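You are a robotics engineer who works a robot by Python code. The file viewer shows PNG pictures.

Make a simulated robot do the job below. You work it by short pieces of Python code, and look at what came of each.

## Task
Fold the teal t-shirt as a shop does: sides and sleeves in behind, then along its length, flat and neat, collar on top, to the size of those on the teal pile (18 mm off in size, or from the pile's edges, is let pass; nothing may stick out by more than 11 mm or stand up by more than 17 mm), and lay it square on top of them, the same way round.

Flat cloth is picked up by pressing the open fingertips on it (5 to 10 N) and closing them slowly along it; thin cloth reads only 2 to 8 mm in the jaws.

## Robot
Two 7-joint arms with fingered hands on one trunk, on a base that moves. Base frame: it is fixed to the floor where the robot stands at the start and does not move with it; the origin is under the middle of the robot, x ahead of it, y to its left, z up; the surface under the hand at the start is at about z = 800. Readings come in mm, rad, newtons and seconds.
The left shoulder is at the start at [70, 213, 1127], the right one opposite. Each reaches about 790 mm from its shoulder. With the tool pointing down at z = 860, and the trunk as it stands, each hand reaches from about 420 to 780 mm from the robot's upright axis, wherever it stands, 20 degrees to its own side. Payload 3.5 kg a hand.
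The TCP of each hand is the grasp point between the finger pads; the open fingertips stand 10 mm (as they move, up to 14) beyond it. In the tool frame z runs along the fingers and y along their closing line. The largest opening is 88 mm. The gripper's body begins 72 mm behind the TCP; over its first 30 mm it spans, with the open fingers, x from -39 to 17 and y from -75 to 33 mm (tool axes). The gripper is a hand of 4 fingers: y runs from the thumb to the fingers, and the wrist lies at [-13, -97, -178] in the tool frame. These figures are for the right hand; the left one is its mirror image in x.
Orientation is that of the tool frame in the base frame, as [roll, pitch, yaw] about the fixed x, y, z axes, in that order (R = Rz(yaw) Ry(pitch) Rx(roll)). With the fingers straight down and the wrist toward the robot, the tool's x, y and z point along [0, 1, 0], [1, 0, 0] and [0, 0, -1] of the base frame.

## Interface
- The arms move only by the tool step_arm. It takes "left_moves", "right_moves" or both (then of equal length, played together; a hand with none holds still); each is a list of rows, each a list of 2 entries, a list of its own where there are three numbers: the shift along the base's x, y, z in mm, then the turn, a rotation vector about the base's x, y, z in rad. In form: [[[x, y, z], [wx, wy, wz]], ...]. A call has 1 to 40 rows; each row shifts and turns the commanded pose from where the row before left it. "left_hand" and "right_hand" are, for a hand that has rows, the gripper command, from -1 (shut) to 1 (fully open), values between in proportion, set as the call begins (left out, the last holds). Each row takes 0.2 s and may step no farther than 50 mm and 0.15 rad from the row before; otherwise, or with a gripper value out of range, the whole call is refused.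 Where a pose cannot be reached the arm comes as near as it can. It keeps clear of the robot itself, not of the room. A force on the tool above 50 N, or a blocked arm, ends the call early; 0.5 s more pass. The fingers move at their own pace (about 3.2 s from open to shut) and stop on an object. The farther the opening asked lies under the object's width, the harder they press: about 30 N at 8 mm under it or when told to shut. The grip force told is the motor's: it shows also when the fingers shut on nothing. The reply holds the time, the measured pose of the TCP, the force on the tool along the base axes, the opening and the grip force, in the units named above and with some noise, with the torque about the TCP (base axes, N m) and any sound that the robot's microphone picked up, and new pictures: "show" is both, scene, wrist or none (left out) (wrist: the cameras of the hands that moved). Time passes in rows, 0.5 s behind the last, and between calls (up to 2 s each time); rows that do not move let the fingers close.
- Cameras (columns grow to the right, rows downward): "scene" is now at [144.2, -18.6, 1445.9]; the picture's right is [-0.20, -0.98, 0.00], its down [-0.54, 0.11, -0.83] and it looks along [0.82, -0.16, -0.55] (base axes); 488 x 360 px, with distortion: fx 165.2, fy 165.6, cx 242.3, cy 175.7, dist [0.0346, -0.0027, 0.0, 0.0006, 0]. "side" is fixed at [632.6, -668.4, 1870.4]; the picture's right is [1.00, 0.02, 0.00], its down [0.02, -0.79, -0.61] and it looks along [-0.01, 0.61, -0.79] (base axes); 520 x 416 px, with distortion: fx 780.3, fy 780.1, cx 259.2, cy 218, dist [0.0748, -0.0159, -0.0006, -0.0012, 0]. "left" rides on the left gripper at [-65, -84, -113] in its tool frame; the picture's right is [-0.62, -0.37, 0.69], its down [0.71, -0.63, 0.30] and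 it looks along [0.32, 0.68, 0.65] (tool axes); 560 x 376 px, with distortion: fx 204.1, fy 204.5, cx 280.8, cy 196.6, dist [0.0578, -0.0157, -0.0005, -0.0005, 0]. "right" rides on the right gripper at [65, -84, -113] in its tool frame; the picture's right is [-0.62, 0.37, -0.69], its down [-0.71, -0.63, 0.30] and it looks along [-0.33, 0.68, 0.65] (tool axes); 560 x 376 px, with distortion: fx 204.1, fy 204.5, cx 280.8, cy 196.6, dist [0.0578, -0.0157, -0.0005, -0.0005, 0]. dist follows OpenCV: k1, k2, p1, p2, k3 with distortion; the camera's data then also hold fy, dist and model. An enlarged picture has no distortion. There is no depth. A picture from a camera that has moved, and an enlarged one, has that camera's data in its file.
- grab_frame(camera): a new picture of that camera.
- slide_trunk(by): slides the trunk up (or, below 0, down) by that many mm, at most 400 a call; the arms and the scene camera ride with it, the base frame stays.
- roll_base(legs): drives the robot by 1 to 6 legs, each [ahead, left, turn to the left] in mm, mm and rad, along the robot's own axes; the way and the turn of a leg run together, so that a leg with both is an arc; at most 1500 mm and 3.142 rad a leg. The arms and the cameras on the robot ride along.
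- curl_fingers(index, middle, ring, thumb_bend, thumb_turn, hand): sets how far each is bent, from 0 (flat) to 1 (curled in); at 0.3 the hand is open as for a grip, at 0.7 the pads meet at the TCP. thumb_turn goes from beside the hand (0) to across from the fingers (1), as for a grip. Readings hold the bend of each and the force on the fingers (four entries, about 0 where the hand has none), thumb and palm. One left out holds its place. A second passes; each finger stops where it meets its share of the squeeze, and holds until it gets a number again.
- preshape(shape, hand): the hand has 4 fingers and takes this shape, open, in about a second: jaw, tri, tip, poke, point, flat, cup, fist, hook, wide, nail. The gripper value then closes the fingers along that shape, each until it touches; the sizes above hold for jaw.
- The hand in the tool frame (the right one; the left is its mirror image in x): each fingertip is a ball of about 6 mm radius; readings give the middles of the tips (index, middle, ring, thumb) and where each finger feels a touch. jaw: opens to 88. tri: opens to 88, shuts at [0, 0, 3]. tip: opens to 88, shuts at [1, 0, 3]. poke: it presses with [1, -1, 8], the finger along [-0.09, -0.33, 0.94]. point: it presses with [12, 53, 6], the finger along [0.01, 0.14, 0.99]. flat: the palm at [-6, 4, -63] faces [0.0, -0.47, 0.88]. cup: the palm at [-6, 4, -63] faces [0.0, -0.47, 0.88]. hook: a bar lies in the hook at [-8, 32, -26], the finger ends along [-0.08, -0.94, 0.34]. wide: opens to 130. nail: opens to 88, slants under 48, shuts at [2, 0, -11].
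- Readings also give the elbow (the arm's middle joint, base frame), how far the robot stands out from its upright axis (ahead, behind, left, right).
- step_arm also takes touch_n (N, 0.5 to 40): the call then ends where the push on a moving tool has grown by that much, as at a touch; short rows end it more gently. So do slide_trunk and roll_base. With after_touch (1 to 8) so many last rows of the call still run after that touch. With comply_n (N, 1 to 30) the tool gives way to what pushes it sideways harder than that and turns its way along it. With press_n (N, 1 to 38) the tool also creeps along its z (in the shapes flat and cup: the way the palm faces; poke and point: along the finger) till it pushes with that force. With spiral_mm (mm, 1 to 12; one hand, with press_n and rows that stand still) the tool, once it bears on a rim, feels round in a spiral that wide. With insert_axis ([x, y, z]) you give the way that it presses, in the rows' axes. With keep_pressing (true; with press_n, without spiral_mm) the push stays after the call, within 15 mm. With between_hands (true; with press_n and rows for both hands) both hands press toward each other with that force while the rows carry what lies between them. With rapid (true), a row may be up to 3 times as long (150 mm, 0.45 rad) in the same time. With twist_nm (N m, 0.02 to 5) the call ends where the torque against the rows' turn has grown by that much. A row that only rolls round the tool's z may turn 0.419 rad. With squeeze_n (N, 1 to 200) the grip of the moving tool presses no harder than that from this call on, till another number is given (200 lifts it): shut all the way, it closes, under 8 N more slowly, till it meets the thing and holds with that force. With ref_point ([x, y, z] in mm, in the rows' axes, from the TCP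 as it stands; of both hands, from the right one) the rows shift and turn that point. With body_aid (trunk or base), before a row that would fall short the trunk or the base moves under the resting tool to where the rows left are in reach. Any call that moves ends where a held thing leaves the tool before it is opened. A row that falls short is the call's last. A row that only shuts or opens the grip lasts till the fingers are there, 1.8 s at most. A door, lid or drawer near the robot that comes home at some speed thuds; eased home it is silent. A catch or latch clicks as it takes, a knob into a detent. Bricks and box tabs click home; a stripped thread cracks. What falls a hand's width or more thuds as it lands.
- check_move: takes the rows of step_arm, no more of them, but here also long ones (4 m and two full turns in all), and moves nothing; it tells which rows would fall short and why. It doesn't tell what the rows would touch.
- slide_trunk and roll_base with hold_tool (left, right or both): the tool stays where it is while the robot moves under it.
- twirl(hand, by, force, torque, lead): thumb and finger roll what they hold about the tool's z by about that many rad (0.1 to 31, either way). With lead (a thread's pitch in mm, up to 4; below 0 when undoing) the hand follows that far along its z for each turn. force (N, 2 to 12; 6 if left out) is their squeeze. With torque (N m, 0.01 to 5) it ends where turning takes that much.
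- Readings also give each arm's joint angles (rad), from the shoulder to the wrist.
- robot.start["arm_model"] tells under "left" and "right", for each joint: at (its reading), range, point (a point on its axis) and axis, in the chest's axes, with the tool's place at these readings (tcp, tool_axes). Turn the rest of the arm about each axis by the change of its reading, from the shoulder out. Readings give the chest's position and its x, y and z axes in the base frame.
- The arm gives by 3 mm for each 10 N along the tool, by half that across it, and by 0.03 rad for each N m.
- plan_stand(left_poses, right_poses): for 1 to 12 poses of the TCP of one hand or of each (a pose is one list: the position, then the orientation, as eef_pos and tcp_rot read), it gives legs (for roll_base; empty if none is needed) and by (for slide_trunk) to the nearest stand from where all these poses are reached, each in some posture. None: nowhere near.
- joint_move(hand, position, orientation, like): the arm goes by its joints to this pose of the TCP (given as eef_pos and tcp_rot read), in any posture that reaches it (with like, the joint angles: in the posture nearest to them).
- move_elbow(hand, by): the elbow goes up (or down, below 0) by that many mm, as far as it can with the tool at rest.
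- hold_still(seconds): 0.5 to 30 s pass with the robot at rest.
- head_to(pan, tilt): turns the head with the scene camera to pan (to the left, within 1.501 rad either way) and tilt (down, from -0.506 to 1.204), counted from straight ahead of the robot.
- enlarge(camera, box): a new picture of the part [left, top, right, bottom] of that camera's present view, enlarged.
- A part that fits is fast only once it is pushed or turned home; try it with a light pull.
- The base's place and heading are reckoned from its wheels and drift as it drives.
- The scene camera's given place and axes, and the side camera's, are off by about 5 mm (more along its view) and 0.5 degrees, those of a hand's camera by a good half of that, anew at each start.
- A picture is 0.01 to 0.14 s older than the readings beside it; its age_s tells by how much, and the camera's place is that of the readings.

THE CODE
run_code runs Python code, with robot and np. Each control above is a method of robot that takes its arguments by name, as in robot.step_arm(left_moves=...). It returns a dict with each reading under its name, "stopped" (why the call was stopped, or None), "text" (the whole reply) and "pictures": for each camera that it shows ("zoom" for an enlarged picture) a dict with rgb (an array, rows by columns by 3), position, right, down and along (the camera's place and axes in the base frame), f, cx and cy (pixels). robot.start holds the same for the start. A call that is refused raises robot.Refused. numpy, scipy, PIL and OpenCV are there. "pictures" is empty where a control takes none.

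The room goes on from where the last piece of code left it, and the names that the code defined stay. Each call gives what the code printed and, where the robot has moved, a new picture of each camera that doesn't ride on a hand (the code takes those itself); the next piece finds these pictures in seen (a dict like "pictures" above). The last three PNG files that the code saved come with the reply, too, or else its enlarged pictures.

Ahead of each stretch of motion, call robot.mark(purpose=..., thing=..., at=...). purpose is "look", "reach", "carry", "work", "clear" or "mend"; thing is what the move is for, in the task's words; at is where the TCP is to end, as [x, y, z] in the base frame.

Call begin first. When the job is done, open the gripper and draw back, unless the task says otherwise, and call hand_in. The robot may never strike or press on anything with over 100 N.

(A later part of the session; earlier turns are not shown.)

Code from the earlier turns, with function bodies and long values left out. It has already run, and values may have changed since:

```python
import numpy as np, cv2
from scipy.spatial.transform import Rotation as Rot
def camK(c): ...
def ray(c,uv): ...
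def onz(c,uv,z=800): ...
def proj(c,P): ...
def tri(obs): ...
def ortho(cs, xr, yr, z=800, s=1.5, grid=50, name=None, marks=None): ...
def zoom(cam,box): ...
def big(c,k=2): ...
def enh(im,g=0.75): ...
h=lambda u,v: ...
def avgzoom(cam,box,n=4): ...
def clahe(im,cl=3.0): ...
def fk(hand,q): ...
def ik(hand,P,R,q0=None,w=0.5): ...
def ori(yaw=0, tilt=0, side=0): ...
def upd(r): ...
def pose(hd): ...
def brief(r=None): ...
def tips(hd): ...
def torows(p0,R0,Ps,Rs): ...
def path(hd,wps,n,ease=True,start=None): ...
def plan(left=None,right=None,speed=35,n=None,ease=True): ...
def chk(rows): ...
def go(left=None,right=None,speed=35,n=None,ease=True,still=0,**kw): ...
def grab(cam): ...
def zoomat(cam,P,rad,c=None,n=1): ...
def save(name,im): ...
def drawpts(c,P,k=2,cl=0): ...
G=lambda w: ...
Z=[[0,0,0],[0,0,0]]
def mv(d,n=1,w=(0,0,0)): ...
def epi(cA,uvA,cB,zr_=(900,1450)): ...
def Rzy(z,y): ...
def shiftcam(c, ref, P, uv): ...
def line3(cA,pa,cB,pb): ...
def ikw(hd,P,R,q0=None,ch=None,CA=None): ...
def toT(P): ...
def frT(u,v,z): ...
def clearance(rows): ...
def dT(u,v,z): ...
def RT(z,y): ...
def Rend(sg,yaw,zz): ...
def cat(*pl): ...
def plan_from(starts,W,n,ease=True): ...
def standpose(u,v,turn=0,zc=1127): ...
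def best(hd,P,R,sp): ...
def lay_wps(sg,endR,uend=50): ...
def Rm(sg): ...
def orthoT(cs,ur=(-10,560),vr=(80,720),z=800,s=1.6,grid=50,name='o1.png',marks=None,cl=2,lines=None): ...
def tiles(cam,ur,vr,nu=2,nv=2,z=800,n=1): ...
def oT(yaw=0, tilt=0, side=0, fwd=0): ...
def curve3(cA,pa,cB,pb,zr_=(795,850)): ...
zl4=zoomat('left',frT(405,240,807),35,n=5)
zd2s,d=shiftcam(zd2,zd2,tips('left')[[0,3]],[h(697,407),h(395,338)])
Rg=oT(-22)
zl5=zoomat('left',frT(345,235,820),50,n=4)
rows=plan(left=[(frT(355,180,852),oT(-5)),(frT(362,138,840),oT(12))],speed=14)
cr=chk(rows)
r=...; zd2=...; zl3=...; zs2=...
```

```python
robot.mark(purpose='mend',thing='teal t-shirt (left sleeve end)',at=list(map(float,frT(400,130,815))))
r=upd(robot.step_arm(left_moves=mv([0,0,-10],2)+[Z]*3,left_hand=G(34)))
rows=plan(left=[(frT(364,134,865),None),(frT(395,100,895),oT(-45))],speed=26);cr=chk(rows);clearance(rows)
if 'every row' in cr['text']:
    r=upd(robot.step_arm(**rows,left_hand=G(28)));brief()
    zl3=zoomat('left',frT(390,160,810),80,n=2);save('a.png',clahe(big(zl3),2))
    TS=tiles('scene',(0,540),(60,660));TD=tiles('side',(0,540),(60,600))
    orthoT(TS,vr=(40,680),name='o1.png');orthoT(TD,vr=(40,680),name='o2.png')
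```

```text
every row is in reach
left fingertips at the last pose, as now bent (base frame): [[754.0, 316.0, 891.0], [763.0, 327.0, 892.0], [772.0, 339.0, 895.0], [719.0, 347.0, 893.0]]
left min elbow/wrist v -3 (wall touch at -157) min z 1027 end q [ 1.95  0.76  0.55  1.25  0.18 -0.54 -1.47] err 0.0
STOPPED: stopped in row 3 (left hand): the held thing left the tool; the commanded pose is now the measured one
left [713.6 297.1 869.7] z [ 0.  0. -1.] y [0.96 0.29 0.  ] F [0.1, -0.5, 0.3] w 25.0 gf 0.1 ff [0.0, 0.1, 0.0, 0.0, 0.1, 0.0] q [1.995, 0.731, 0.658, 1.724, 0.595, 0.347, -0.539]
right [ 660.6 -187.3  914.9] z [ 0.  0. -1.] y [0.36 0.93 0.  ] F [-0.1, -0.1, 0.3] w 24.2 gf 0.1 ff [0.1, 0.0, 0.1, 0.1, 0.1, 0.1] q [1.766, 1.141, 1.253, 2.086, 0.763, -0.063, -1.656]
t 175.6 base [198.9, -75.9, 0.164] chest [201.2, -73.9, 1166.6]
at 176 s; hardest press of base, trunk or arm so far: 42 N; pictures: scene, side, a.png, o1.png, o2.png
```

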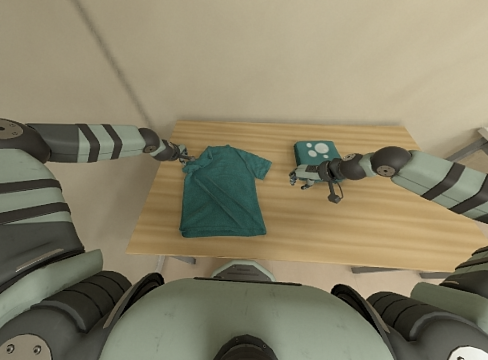

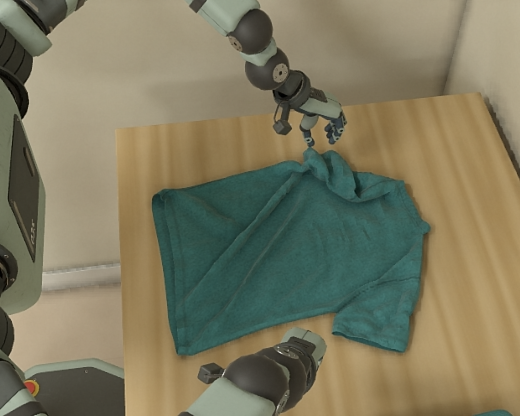

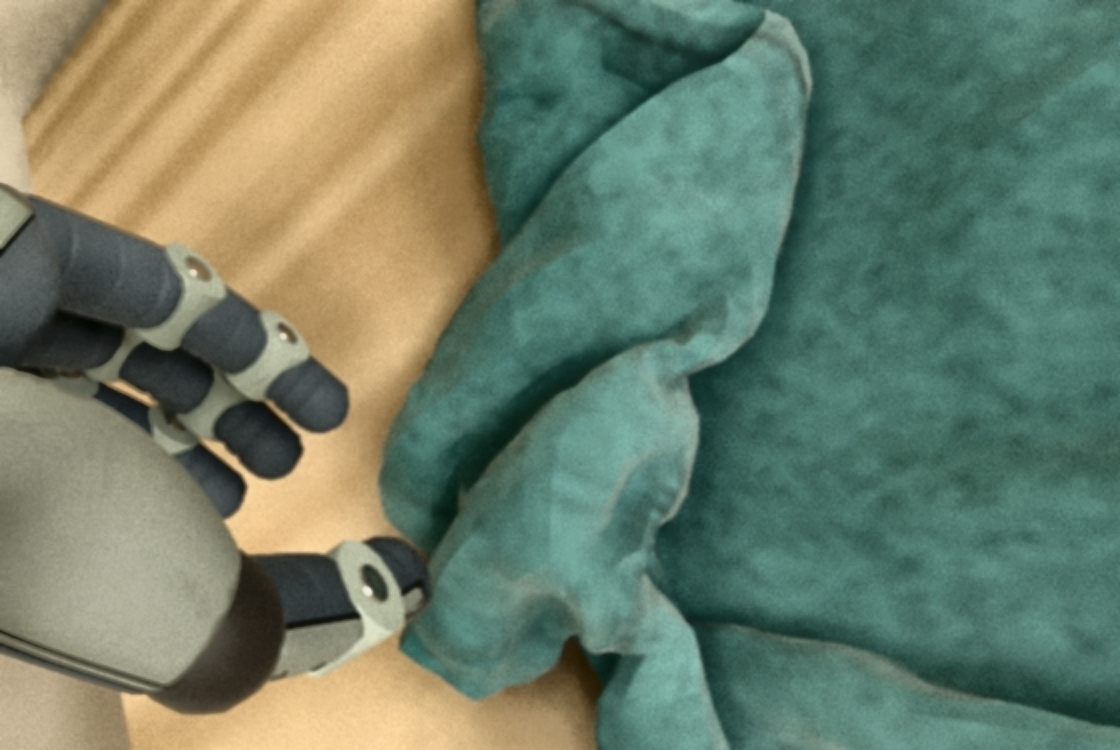

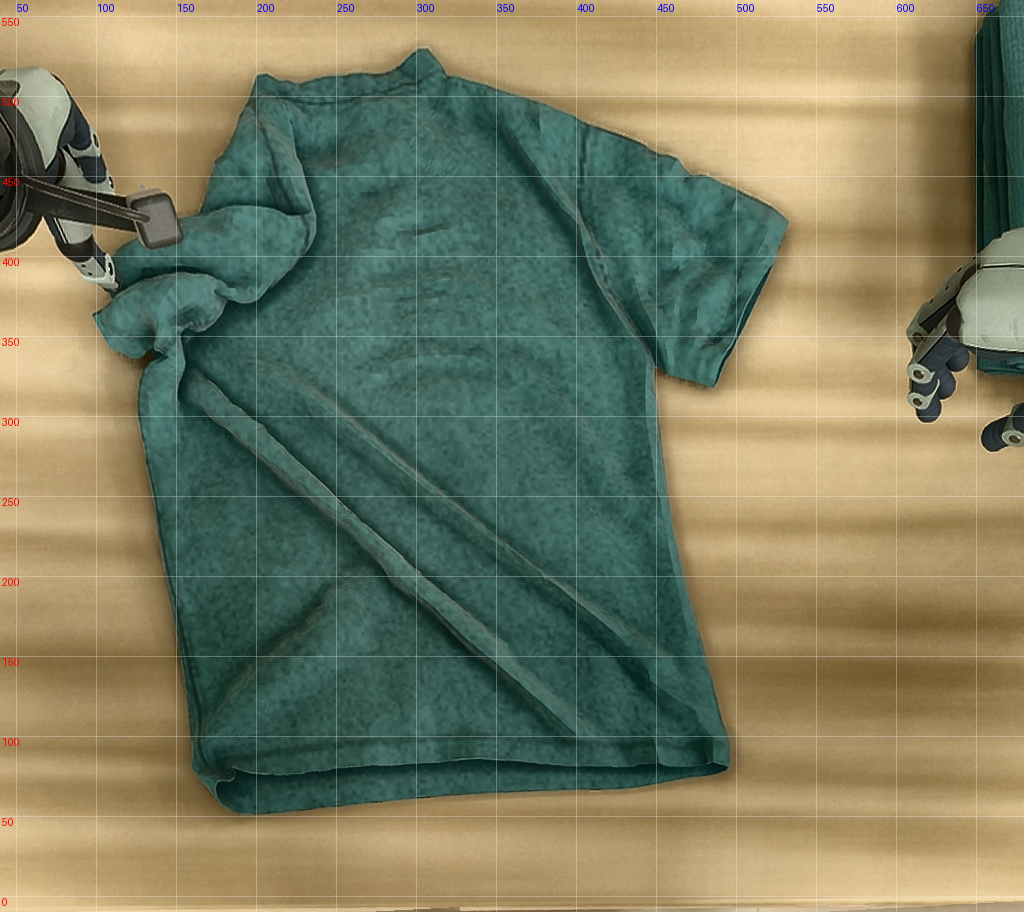

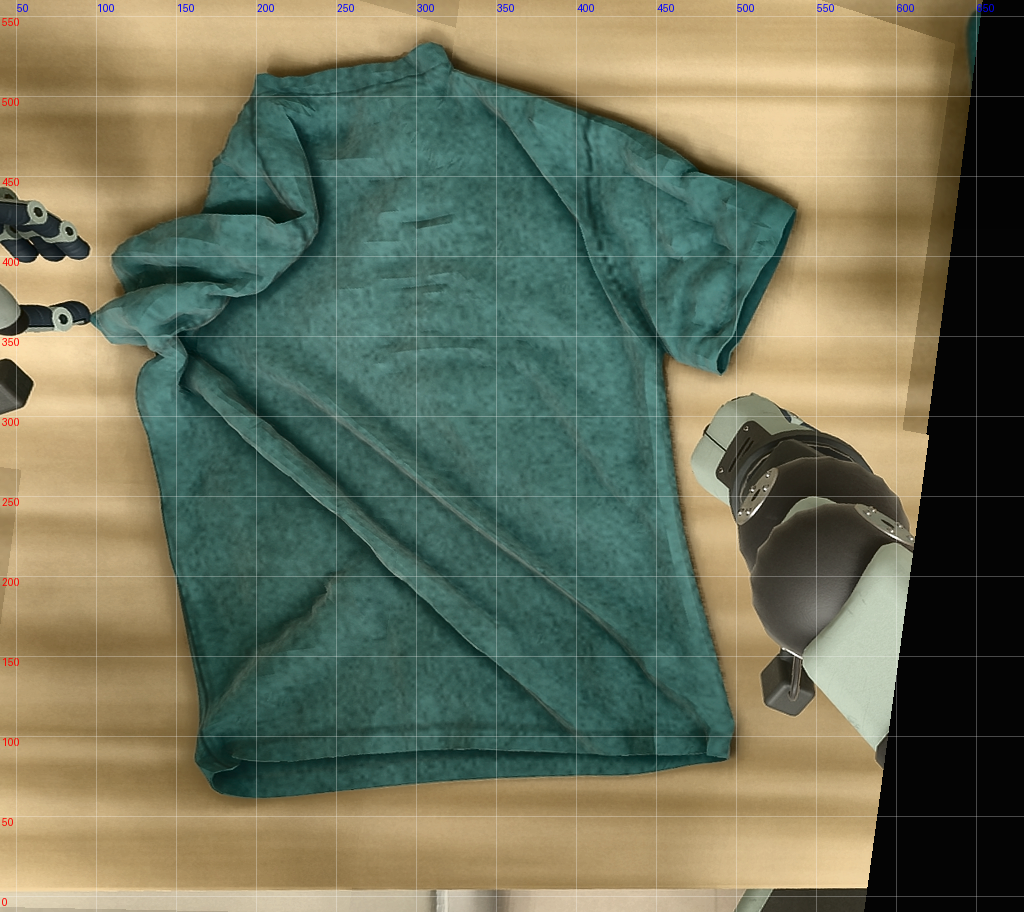

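```python
RgL=oT(12);RgR=oT(68,0,0,3)
rows=plan(left=[(frT(385,130,868),RgL),(frT(410,124,845),RgL)],right=[(frT(340,550,890),RgR),(frT(406,515,838),RgR)],speed=22);cr=chk(rows);clearance(rows)
if 'every row' in cr['text']:
    robot.mark(purpose='reach',thing='teal t-shirt (both sleeve ends)',at=list(map(float,frT(406,515,808))))
    r=upd(robot.step_arm(**rows,left_hand=G(28),right_hand=G(28)));brief();print(toT(tips('left')).round(1),toT(tips('right')).round(1))
    cL=grab('left');cR=grab('right')
    zl5=zoomat('left',frT(405,125,810),50,n=3);zr5=zoomat('right',frT(405,515,803),50,n=2)
    a=orthoT([cL,zl5],ur=(340,470),vr=(70,200),z=812,s=4.5,grid=10,name='o1.png',marks=list(toT(tips('left'))))
    a=orthoT([cR,zr5],ur=(340,470),vr=(450,580),z=802,s=4.5,grid=10,name='o2.png',marks=list(toT(tips('right'))))
    zd2=zoomat('side',frT(400,130,815),50,n=2);save('b.png',drawpts(zd2,tips('left'),cl=3))
```

```text
every row is in reach
left fingertips at the last pose, as now bent (base frame): [[777.0, 314.0, 842.0], [772.0, 327.0, 842.0], [767.0, 340.0, 845.0], [739.0, 305.0, 842.0]]
right fingertips at the last pose, as now bent (base frame): [[813.0, -56.0, 835.0], [827.0, -59.0, 836.0], [841.0, -62.0, 840.0], [810.0, -93.0, 836.0]]
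left min elbow/wrist v 24 (wall touch at -157) min z 1023 end q [ 1.85  0.61  0.69  1.44  0.56  0.25 -0.51] err 0.0
right min elbow/wrist v 610 (wall touch at -157) min z 1014 end q [ 1.53  0.44  1.2   1.08  0.56 -0.39 -1.92] err 0.0
left [756.3 312.1 845.1] z [-0.   -0.01 -1.  ] y [ 0.93  0.36 -0.01] F [-0.2, 0.0, 0.3] w 27.6 gf 0.0 ff [0.0, 0.0, 0.1, 0.0, 0.0, 0.0] q [1.862, 0.613, 0.677, 1.463, 0.559, 0.257, -0.503]
right [814.6 -73.8 837.6] z [ 0.05  0.01 -1.  ] y [0.22 0.97 0.02] F [-0.2, -0.2, -0.2] w 29.4 gf 0.0 ff [0.0, 0.0, 0.0, 0.0, 0.0, 0.0] q [1.539, 0.452, 1.19, 1.114, 0.548, -0.372, -1.902]
t 178.3 base [198.9, -75.9, 0.164] chest [202.4, -73.8, 1166.9]
[[430.3 124.6 842.1]
 [428.6 111.  841.9]
 [424.6  97.5 845.2]
 [389.5 129.4 842. ]] [[409.  494.3 834.8]
 [421.5 499.1 835.4]
 [435.9 504.2 839.1]
 [398.5 533.5 835.2]]
at 178 s; hardest press of base, trunk or arm so far: 42 N; pictures: scene, side, o1.png, o2.png, b.png
```

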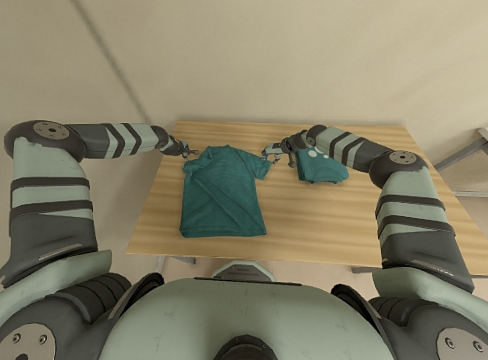

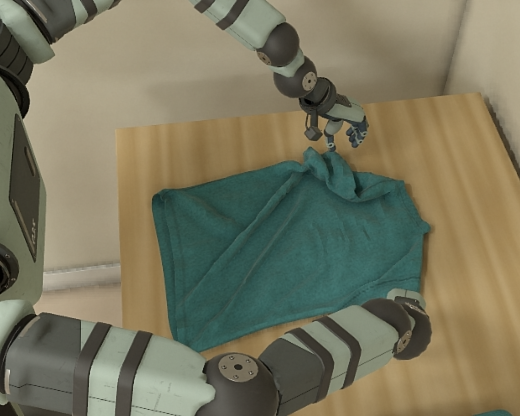

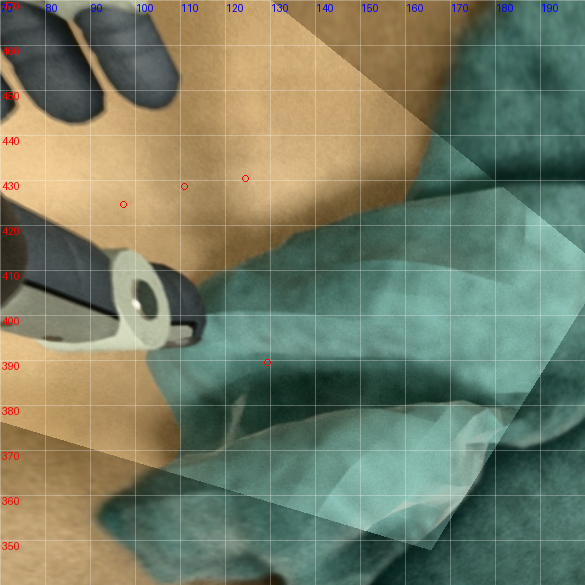

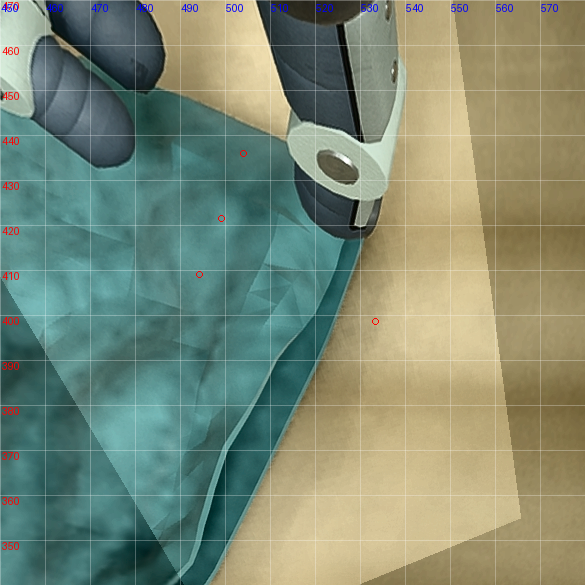

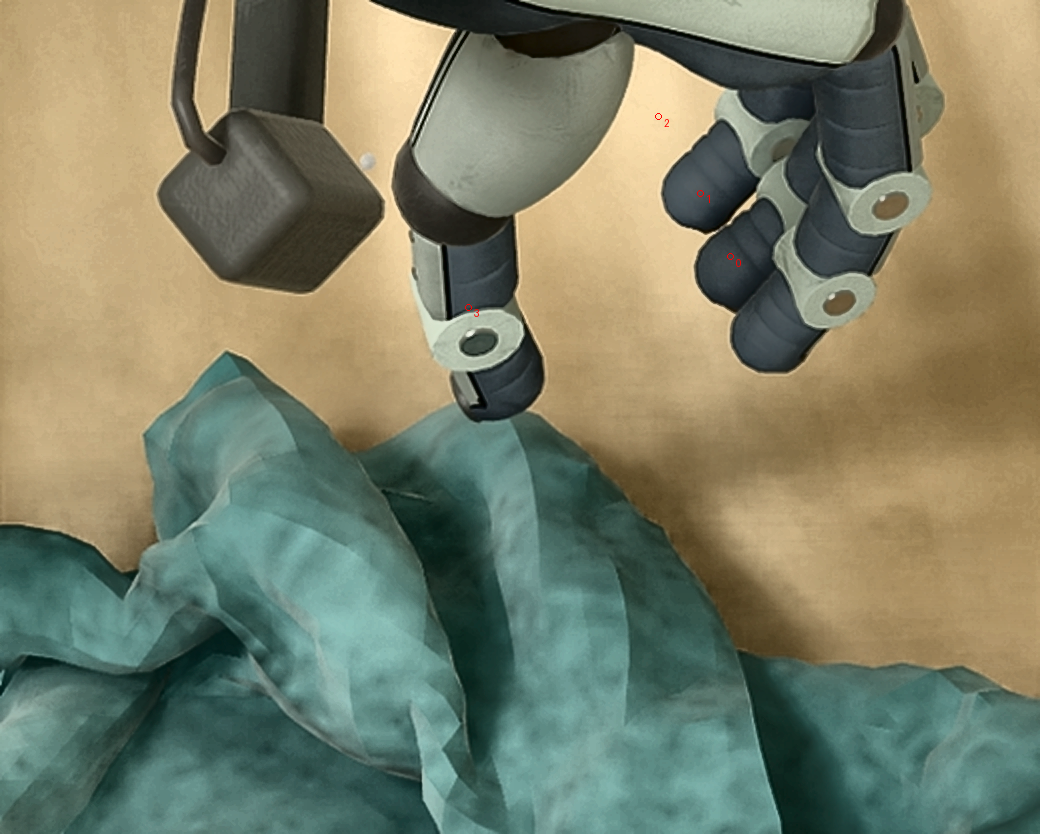

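```python
r=go(left=[(frT(402,123,838),RgL),(frT(402,123,821),RgL)],right=[(frT(407,515,828),RgR),(frT(407,515,816),RgR)],speed=8)
r=upd(robot.step_arm(left_moves=[Z]*6,right_moves=[Z]*6,press_n=6));brief()
za=zoomat('left',pose('left')[0],45,n=2);zb=zoomat('right',pose('right')[0],45,n=1);save('a.png',clahe(np.vstack([big(za,1.5),big(zb,1.5)]),2))
r=upd(robot.step_arm(left_moves=[Z]*7,right_moves=[Z]*7,press_n=6,left_hand=-1,right_hand=-1));brief()
za=zoomat('left',pose('left')[0],45,n=2);zb=zoomat('right',pose('right')[0],45,n=1);save('b.png',clahe(np.vstack([big(za,1.5),big(zb,1.5)]),2))
```

```text
left [749.1 311.9 813.4] z [ 0.  0. -1.] y [0.93 0.36 0.01] F [-0.1, -0.5, 5.4] w 28.1 gf 0.0 ff [0.0, 0.0, 0.0, 0.0, 0.0, 0.0] q [1.789, 0.6, 0.656, 1.442, 0.494, 0.309, -0.504]
right [816.2 -74.1 808.1] z [ 0.05  0.01 -1.  ] y [0.22 0.97 0.02] F [-0.9, -0.6, 6.6] w 29.6 gf 0.1 ff [0.0, 0.1, 0.0, 0.0, 4.1, 0.1] q [1.477, 0.412, 1.164, 1.028, 0.489, -0.391, -1.922]
t 181.4 base [198.8, -75.9, 0.164] chest [200.6, -74.2, 1167.5]
left [748.9 311.  813.8] z [ 0.  0. -1.] y [0.93 0.36 0.01] F [-1.0, -1.0, 6.0] w 0.0 gf 30.1 ff [0.0, 0.0, 0.0, 0.0, 0.1, 0.1] q [1.789, 0.6, 0.654, 1.445, 0.494, 0.311, -0.503]
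right [816.4 -73.7 809.5] z [ 0.06  0.01 -1.  ] y [0.22 0.97 0.02] F [-0.2, 0.3, 6.1] w 0.0 gf 30.1 ff [0.1, 0.0, 0.1, 0.1, 0.0, 0.0] q [1.478, 0.412, 1.162, 1.028, 0.489, -0.393, -1.92]
t 184.8 base [198.9, -75.9, 0.164] chest [200.6, -74.3, 1167.3]
at 185 s; hardest press of base, trunk or arm so far: 42 N; pictures: scene, side, a.png, b.png
```

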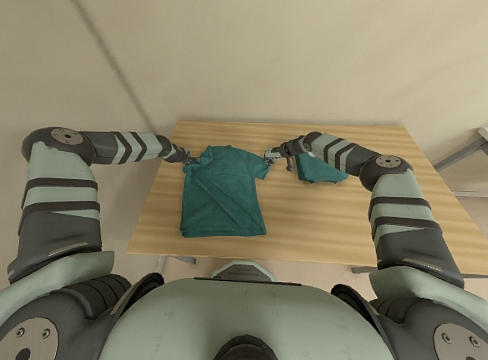

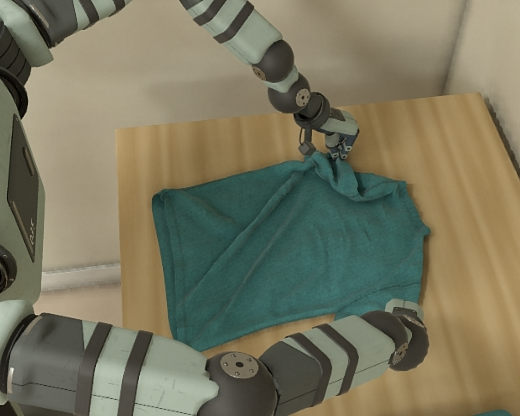

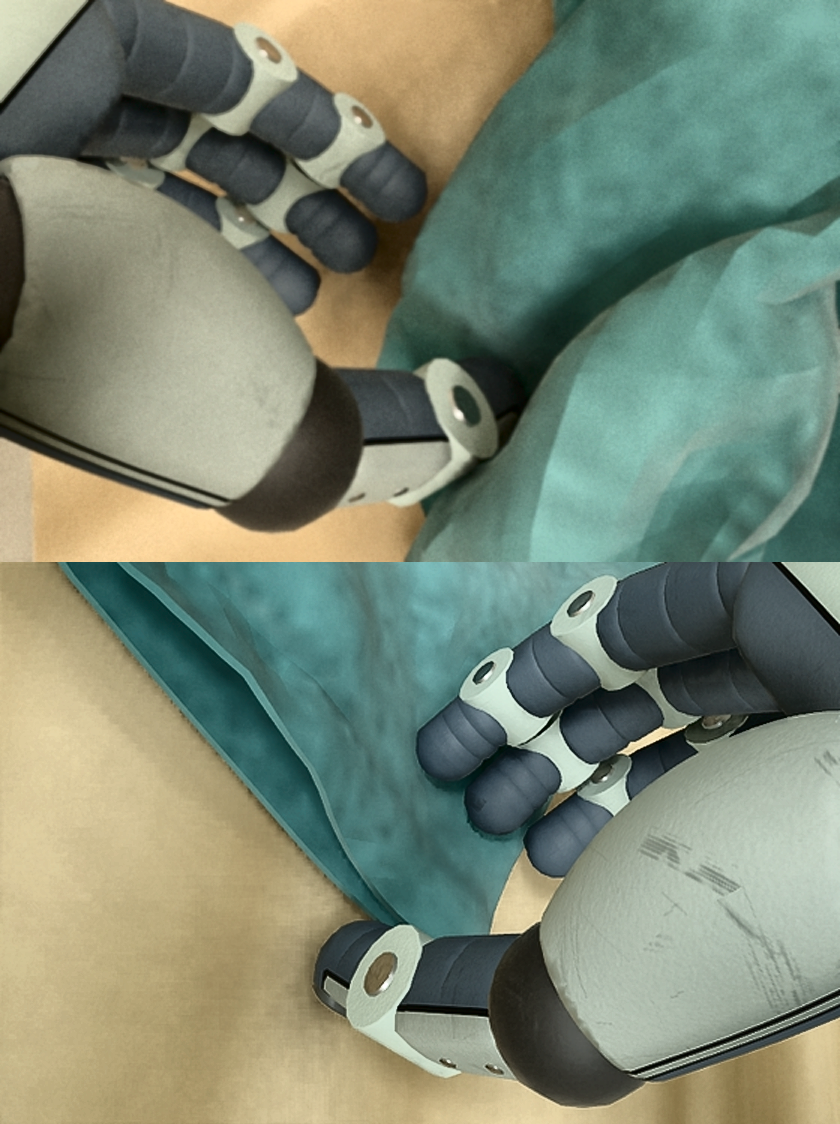

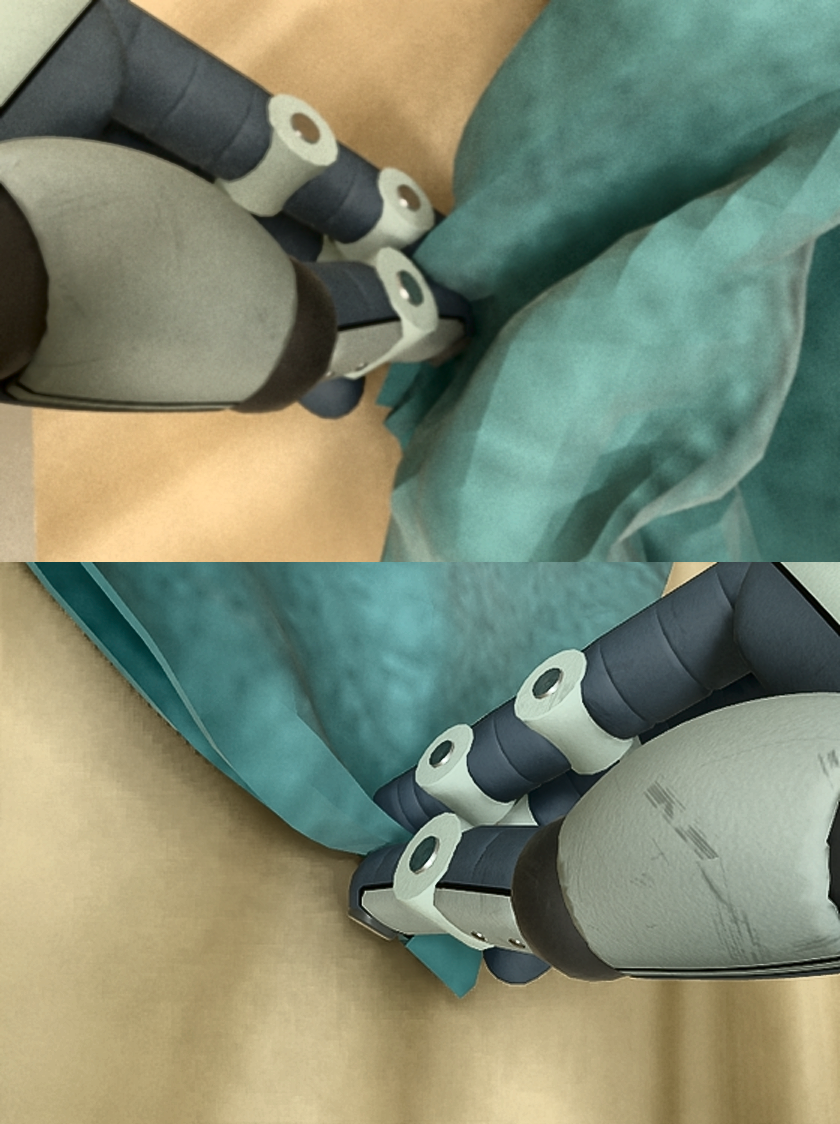

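```python
robot.mark(purpose='work',thing='teal t-shirt (stretch it flat)',at=list(map(float,frT(418,585,825))))
rows=plan(left=[(frT(404,121,838),RgL),(frT(414,112,842),oT(15))],right=[(frT(409,525,832),RgR),(frT(420,585,836),RgR)],speed=12);cr=chk(rows)
if 'every row' in cr['text']:
    r=upd(robot.step_arm(**rows));brief()
    TS=tiles('scene',(0,540),(60,660));TD=tiles('side',(0,540),(60,600))
    orthoT(TS,vr=(40,680),name='o1.png');orthoT(TD,vr=(40,680),name='o2.png')
```

```text
every row is in reach
left fingertips at the last pose, as now bent (base frame): [[764.0, 321.0, 835.0], [755.0, 335.0, 835.0], [747.0, 346.0, 839.0], [754.0, 325.0, 836.0]]
right fingertips at the last pose, as now bent (base frame): [[835.0, -136.0, 829.0], [849.0, -142.0, 829.0], [861.0, -148.0, 834.0], [836.0, -148.0, 829.0]]
left [758.6 325.7 838.5] z [-0.  0. -1.] y [0.92 0.4  0.  ] F [-0.1, -0.5, 0.2] w 0.0 gf 29.4 ff [0.0, 0.0, 0.0, 0.1, 0.1, 0.1] q [1.845, 0.602, 0.66, 1.419, 0.557, 0.255, -0.473]
right [ 839.5 -142.1  832.6] z [ 0.04  0.01 -1.  ] y [0.22 0.97 0.02] F [-0.2, 0.4, 0.1] w 0.0 gf 30.0 ff [0.0, 0.0, 0.0, 0.0, 0.0, 0.0] q [1.552, 0.506, 1.091, 0.979, 0.497, -0.559, -1.969]
t 187.0 base [198.9, -75.9, 0.164] chest [202.6, -73.6, 1167.0]
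at 187 s; hardest press of base, trunk or arm so far: 42 N; pictures: scene, side, o1.png, o2.png
```

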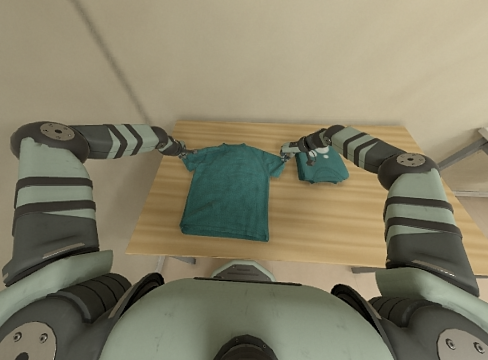

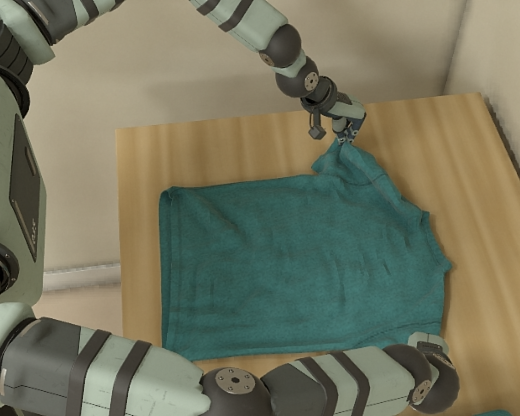

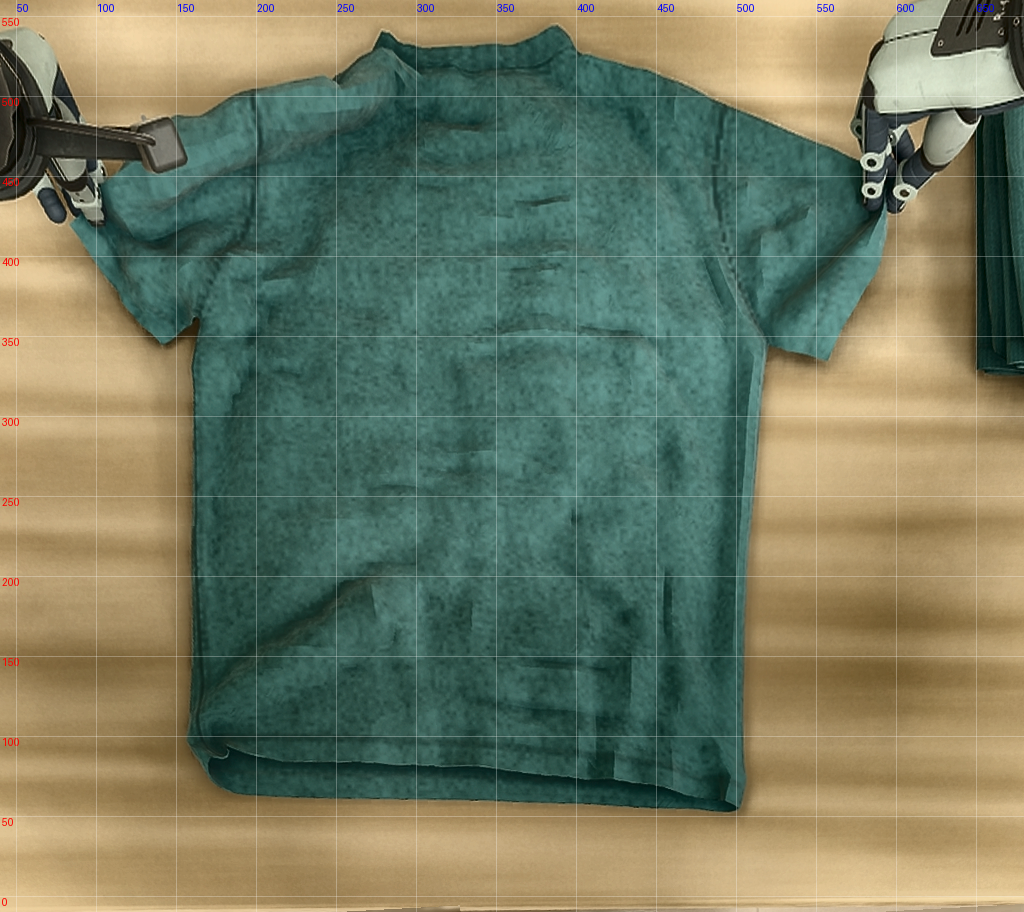

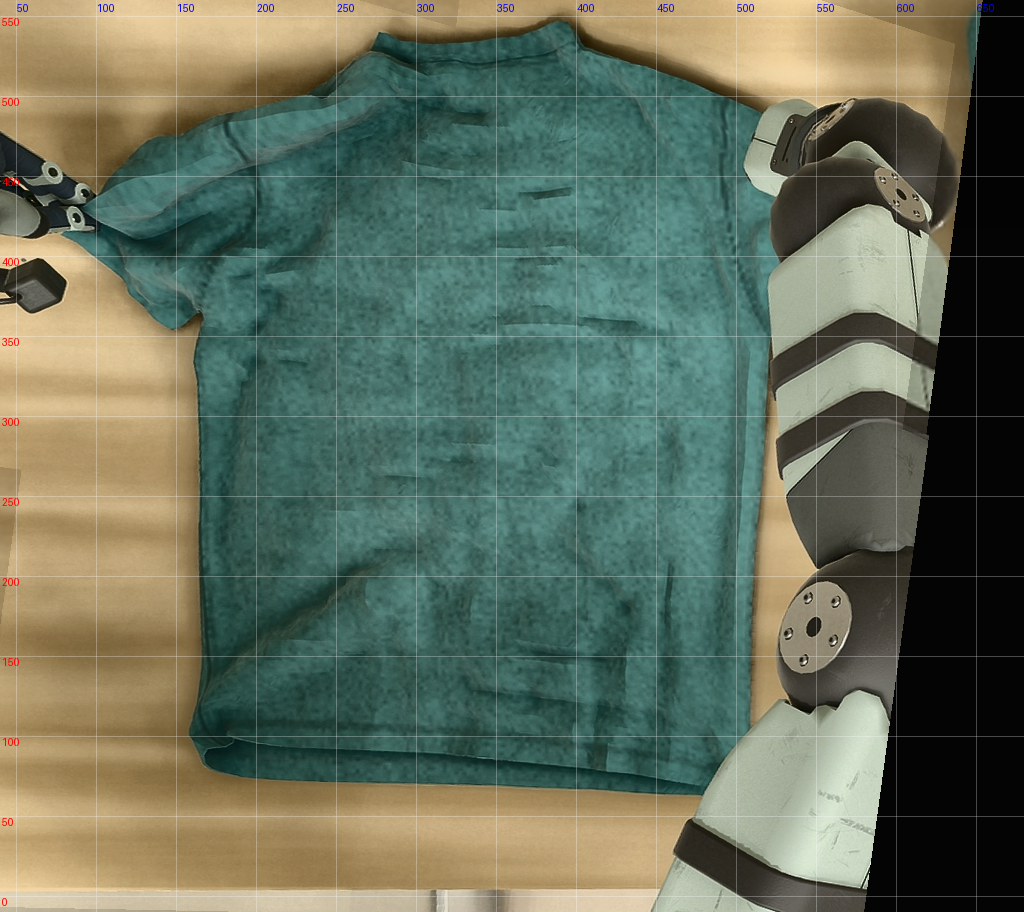

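```python
r=go(left=[(frT(424,102,820),oT(18))],right=[(frT(423,586,818),RgR)],speed=8)
robot.mark(purpose='reach',thing='teal t-shirt (right hem corner)',at=list(map(float,frT(80,495,812))))
r=upd(robot.step_arm(left_moves=[Z]*3+mv([0,0,12],1),left_hand=G(26)))
RgL=oT(-90)
rows=plan(left=[(frT(424,102,862),None),(frT(270,270,915),oT(-45)),(frT(110,470,880),RgL),(frT(82,495,840),RgL)],speed=36);cr=chk(rows);clearance(rows)
if 'every row' in cr['text']:
    r=upd(robot.step_arm(**rows));brief();print(toT(tips('left')).round(1),toT(r['left_elbow']),toT(r['right_elbow']))
    cL=grab('left');zl5=zoomat('left',frT(80,500,805),50,n=3)
    a=orthoT([cL,zl5],ur=(20,150),vr=(430,560),z=805,s=4.5,grid=10,name='o2.png',marks=list(toT(tips('left'))))
    TS=tiles('scene',(0,540),(60,660));TD=tiles('side',(0,540),(60,600))
    orthoT(TS,vr=(40,680),name='o1.png');orthoT(TD,vr=(40,680),name='o3.png')
```

```text
every row is in reach
left fingertips at the last pose, as now bent (base frame): [[490.0, -125.0, 837.0], [503.0, -123.0, 837.0], [517.0, -122.0, 839.0], [488.0, -86.0, 838.0]]
left min elbow/wrist v 9 (wall touch at -157) min z 1018 end q [ 1.83  0.09  0.86  2.14  0.22  0.29 -1.37] err 0.0
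left [ 492.2 -105.9  840. ] z [-0.    0.01 -1.  ] y [ 0.16 -0.99 -0.01] F [0.1, -0.3, 0.2] w 28.9 gf 0.0 ff [0.0, 0.0, 0.0, 0.0, 0.1, 0.0] q [1.838, 0.086, 0.86, 2.145, 0.223, 0.295, -1.36]
right [ 841.9 -142.4  817.5] z [ 0.05 -0.   -1.  ] y [0.23 0.97 0.01] F [-0.2, 0.1, 0.1] w 0.0 gf 30.5 ff [0.1, 0.0, 0.0, 0.0, 0.0, 0.0] q [1.518, 0.48, 1.079, 0.934, 0.468, -0.56, -1.976]
t 195.4 base [198.9, -75.9, 0.164] chest [202.3, -75.2, 1166.6]
[[ 77.6 514.4 836.9]
 [ 92.5 513.3 837.3]
 [106.4 515.6 839.1]
 [ 83.2 475.  838. ]] [ 156.21469685  200.12543189 1227.        ] [ 141.39788809  742.81239707 1139.        ]
at 195 s; hardest press of base, trunk or arm so far: 42 N; pictures: scene, side, o2.png, o1.png, o3.png
```

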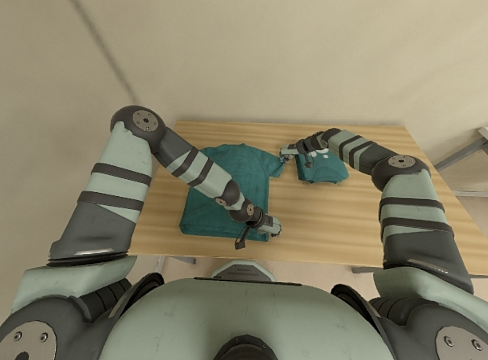

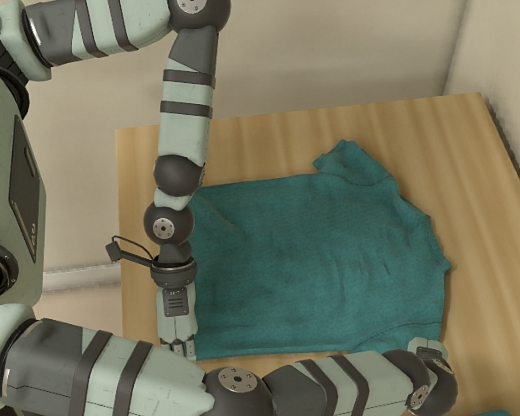

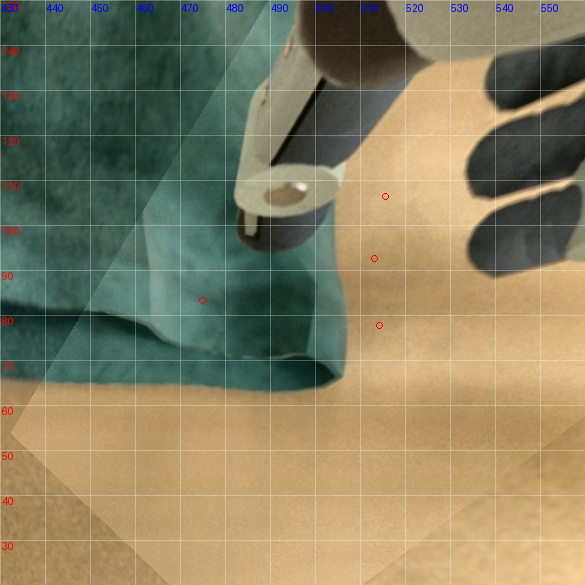

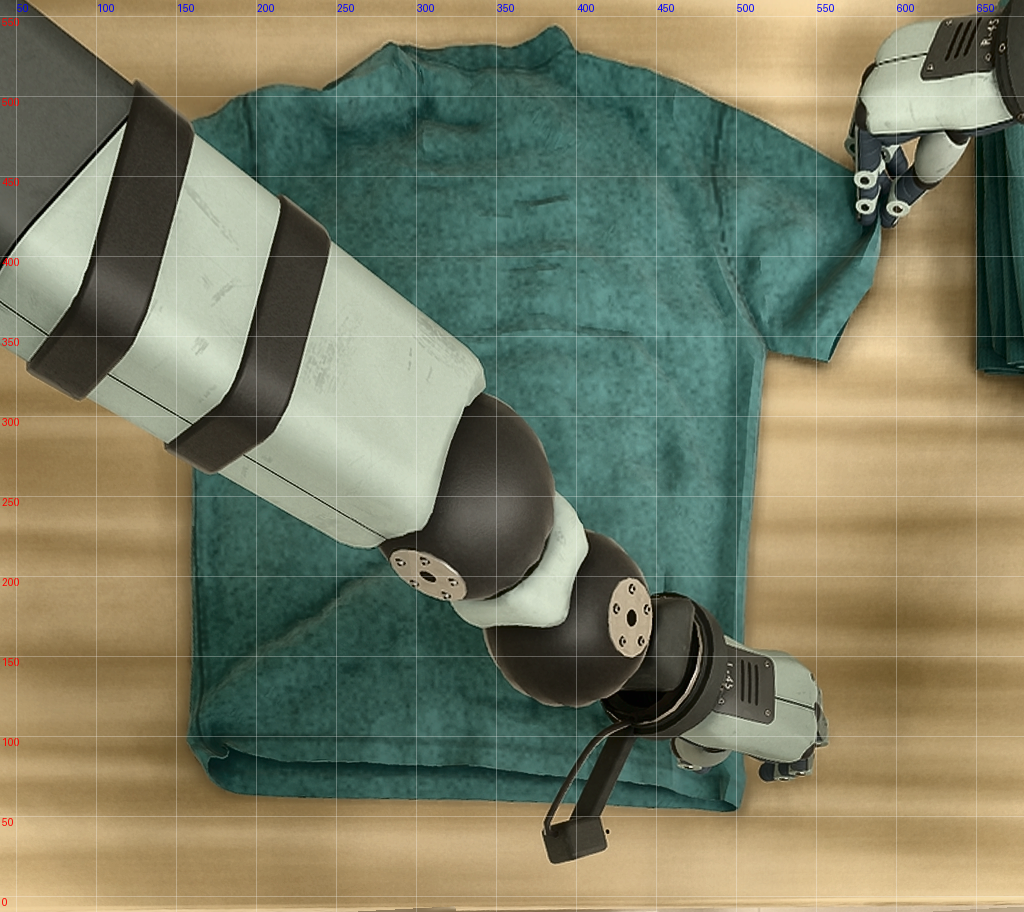

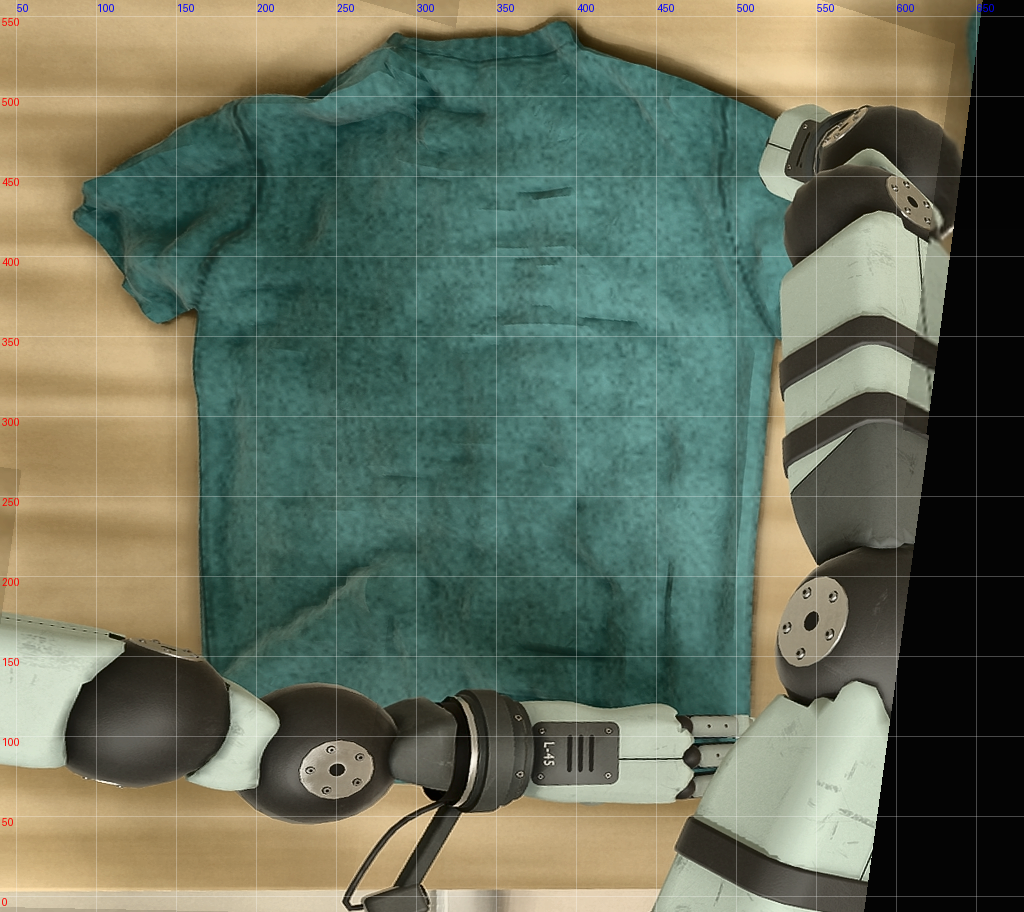

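```python
r=go(left=[(frT(86,496,818),RgL)],speed=9,left_hand=G(24))
r=upd(robot.step_arm(left_moves=[Z]*5,press_n=6));brief()
za=zoomat('left',pose('left')[0],45,n=2)
r=upd(robot.step_arm(left_moves=mv(dT(0,-9,0),6)+[Z],press_n=6,left_hand=-1));brief()
zb=zoomat('left',pose('left')[0],45,n=2);save('b.png',clahe(np.vstack([big(za,1.5),big(zb,1.5)]),2))
print(toT(pose('left')[0]),toT(pose('right')[0]))
```

```text
left [ 494.5 -105.9  812. ] z [-0.  0. -1.] y [ 0.16 -0.99 -0.  ] F [-0.2, 0.3, 7.8] w 26.3 gf 0.1 ff [0.1, 0.1, 0.1, 0.0, 0.0, 0.0] q [1.754, 0.072, 0.81, 2.08, 0.171, 0.312, -1.435]
right [ 841.6 -142.2  817.6] z [ 0.05 -0.   -1.  ] y [0.23 0.97 0.01] F [-0.2, 0.1, 0.5] w 0.0 gf 30.4 ff [0.0, 0.1, 0.0, 0.0, 0.0, 0.0] q [1.518, 0.478, 1.077, 0.93, 0.468, -0.56, -1.976]
t 197.7 base [198.9, -75.9, 0.164] chest [201.8, -75.0, 1166.7]
left [494. -98. 813.] z [-0.   -0.01 -1.  ] y [ 0.16 -0.99  0.01] F [0.1, -0.7, 6.6] w 0.0 gf 30.3 ff [0.0, 0.6, 0.0, 0.1, 0.0, 0.0] q [1.759, 0.101, 0.796, 2.101, 0.154, 0.312, -1.461]
right [ 841.6 -142.2  817.6] z [ 0.05 -0.   -1.  ] y [0.23 0.97 0.01] F [-0.1, 0.1, 0.2] w 0.0 gf 29.8 ff [0.0, 0.0, 0.1, 0.0, 0.0, 0.1] q [1.518, 0.478, 1.077, 0.93, 0.468, -0.56, -1.976]
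t 199.6 base [198.9, -75.9, 0.164] chest [201.6, -74.8, 1166.7]
[ 85.94306122 487.73126845 813.        ] [422.17751387 586.35070289 817.6       ]
at 200 s; hardest press of base, trunk or arm so far: 42 N; pictures: scene, side, b.png
```

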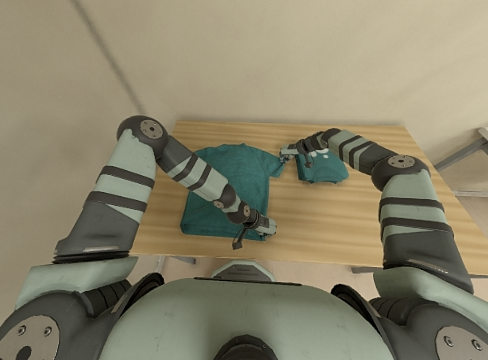

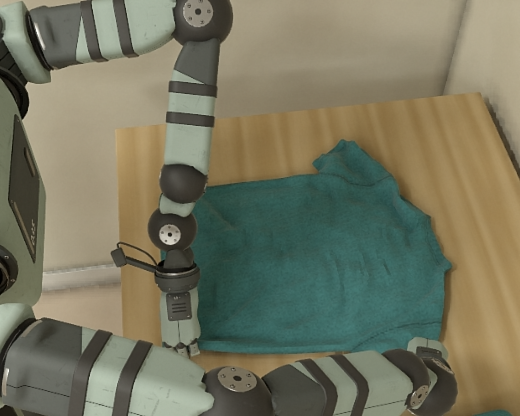

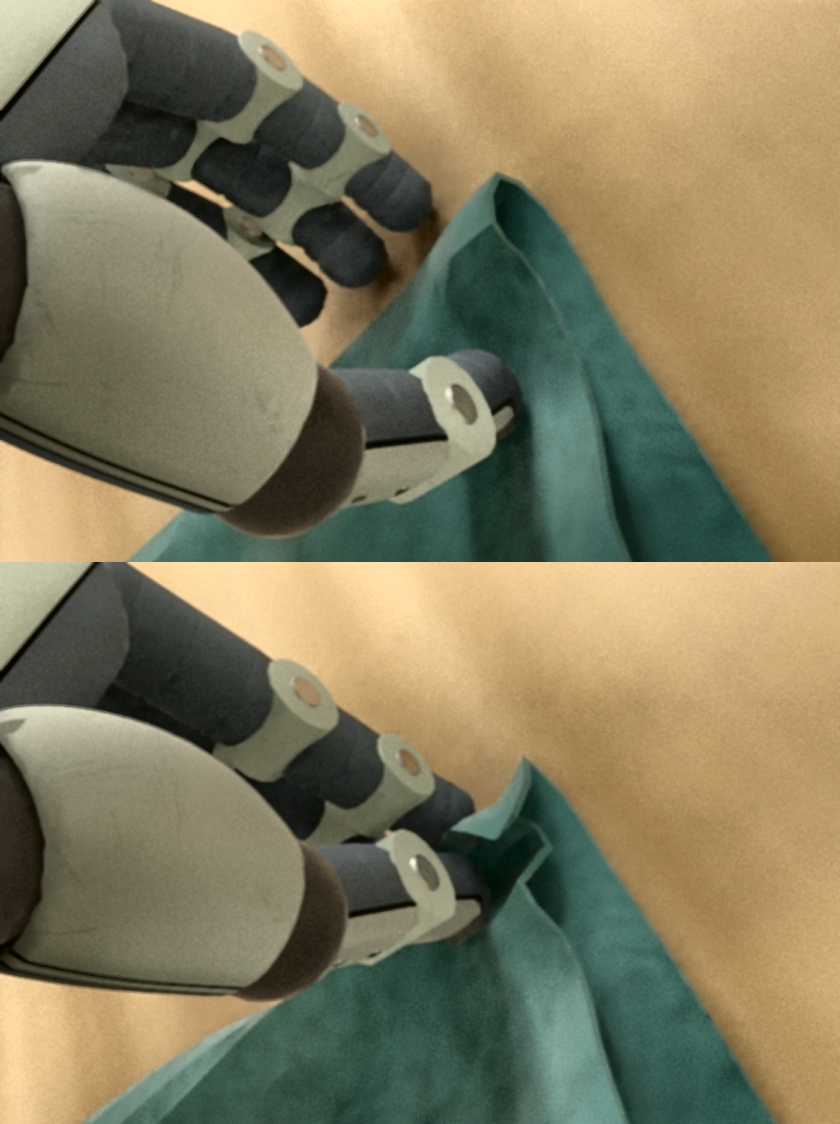

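```python
def arc(hd,P1,R1,H,n,p=0.85):
    P0,R0=pose(hd);from scipy.spatial.transform import Slerp
    t=np.arange(1,n+1)/n;t=0.6*t+0.4*(3*t**2-2*t**3)
    s=0.5*t+0.5*(1-np.cos(np.pi*t))/2
    Ps=P0+(P1-P0)*s[:,None]+np.outer(H*np.sin(np.pi*t)**p,[0,0,1])
    Rs=Slerp([0,1],Rot.from_matrix([R0,R1]))(s).as_matrix()
    return torows(P0,R0,Ps,Rs)
rows={'left_moves':arc('left',frT(87,380,834),oT(-90,6),38,20),'right_moves':arc('right',frT(424,296,838),oT(92,0,0,16),105,20)}
cr=chk(rows);clearance(rows)
if 'every row' in cr['text']:
    robot.mark(purpose='work',thing='teal t-shirt (fold the right side and sleeve in)',at=list(map(float,frT(424,288,822))))
    r=upd(robot.step_arm(**rows));brief()
    TS=tiles('scene',(0,540),(60,660));TD=tiles('side',(0,540),(60,600))
    orthoT(TS,vr=(40,680),z=803,name='o1.png');orthoT(TD,vr=(40,680),z=803,name='o2.png')
    save('a.png',np.vstack([big(grab('left'),1.5),big(grab('right'),1.5)]))
```

```text
every row is in reach
left fingertips at the last pose, as now bent (base frame): [[473.0, 4.0, 828.0], [488.0, 8.0, 827.0], [500.0, 14.0, 831.0], [476.0, 16.0, 828.0]]
right fingertips at the last pose, as now bent (base frame): [[791.0, 150.0, 832.0], [807.0, 149.0, 838.0], [819.0, 149.0, 845.0], [797.0, 139.0, 834.0]]
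left min elbow/wrist v 57 (wall touch at -157) min z 996 end q [ 1.83  0.58  0.61  2.3   0.02  0.17 -1.86] err 0.0
right min elbow/wrist v 393 (wall touch at -157) min z 1010 end q [ 1.38 -0.36  0.55  0.2   0.   -0.8  -1.57] err 1.7
left [478.    9.  831.1] z [ 0.01 -0.1  -1.  ] y [ 0.16 -0.98  0.1 ] F [0.3, -0.4, 0.4] w 0.0 gf 29.8 ff [0.0, 0.1, 0.1, 0.1, 0.0, 0.0] q [1.82, 0.571, 0.611, 2.309, 0.024, 0.19, -1.862]
right [797.9 145.2 838.1] z [ 0.27  0.05 -0.96] y [-0.19  0.98 -0.  ] F [-0.1, 0.1, 0.3] w 0.0 gf 29.9 ff [0.1, 0.0, 0.0, 0.0, 0.0, 0.1] q [1.443, -0.318, 0.569, 0.346, -0.014, -0.728, -1.564]
t 205.6 base [198.9, -75.9, 0.164] chest [202.0, -73.2, 1167.2]
at 206 s; hardest press of base, trunk or arm so far: 42 N; pictures: scene, side, o1.png, o2.png, a.png
```

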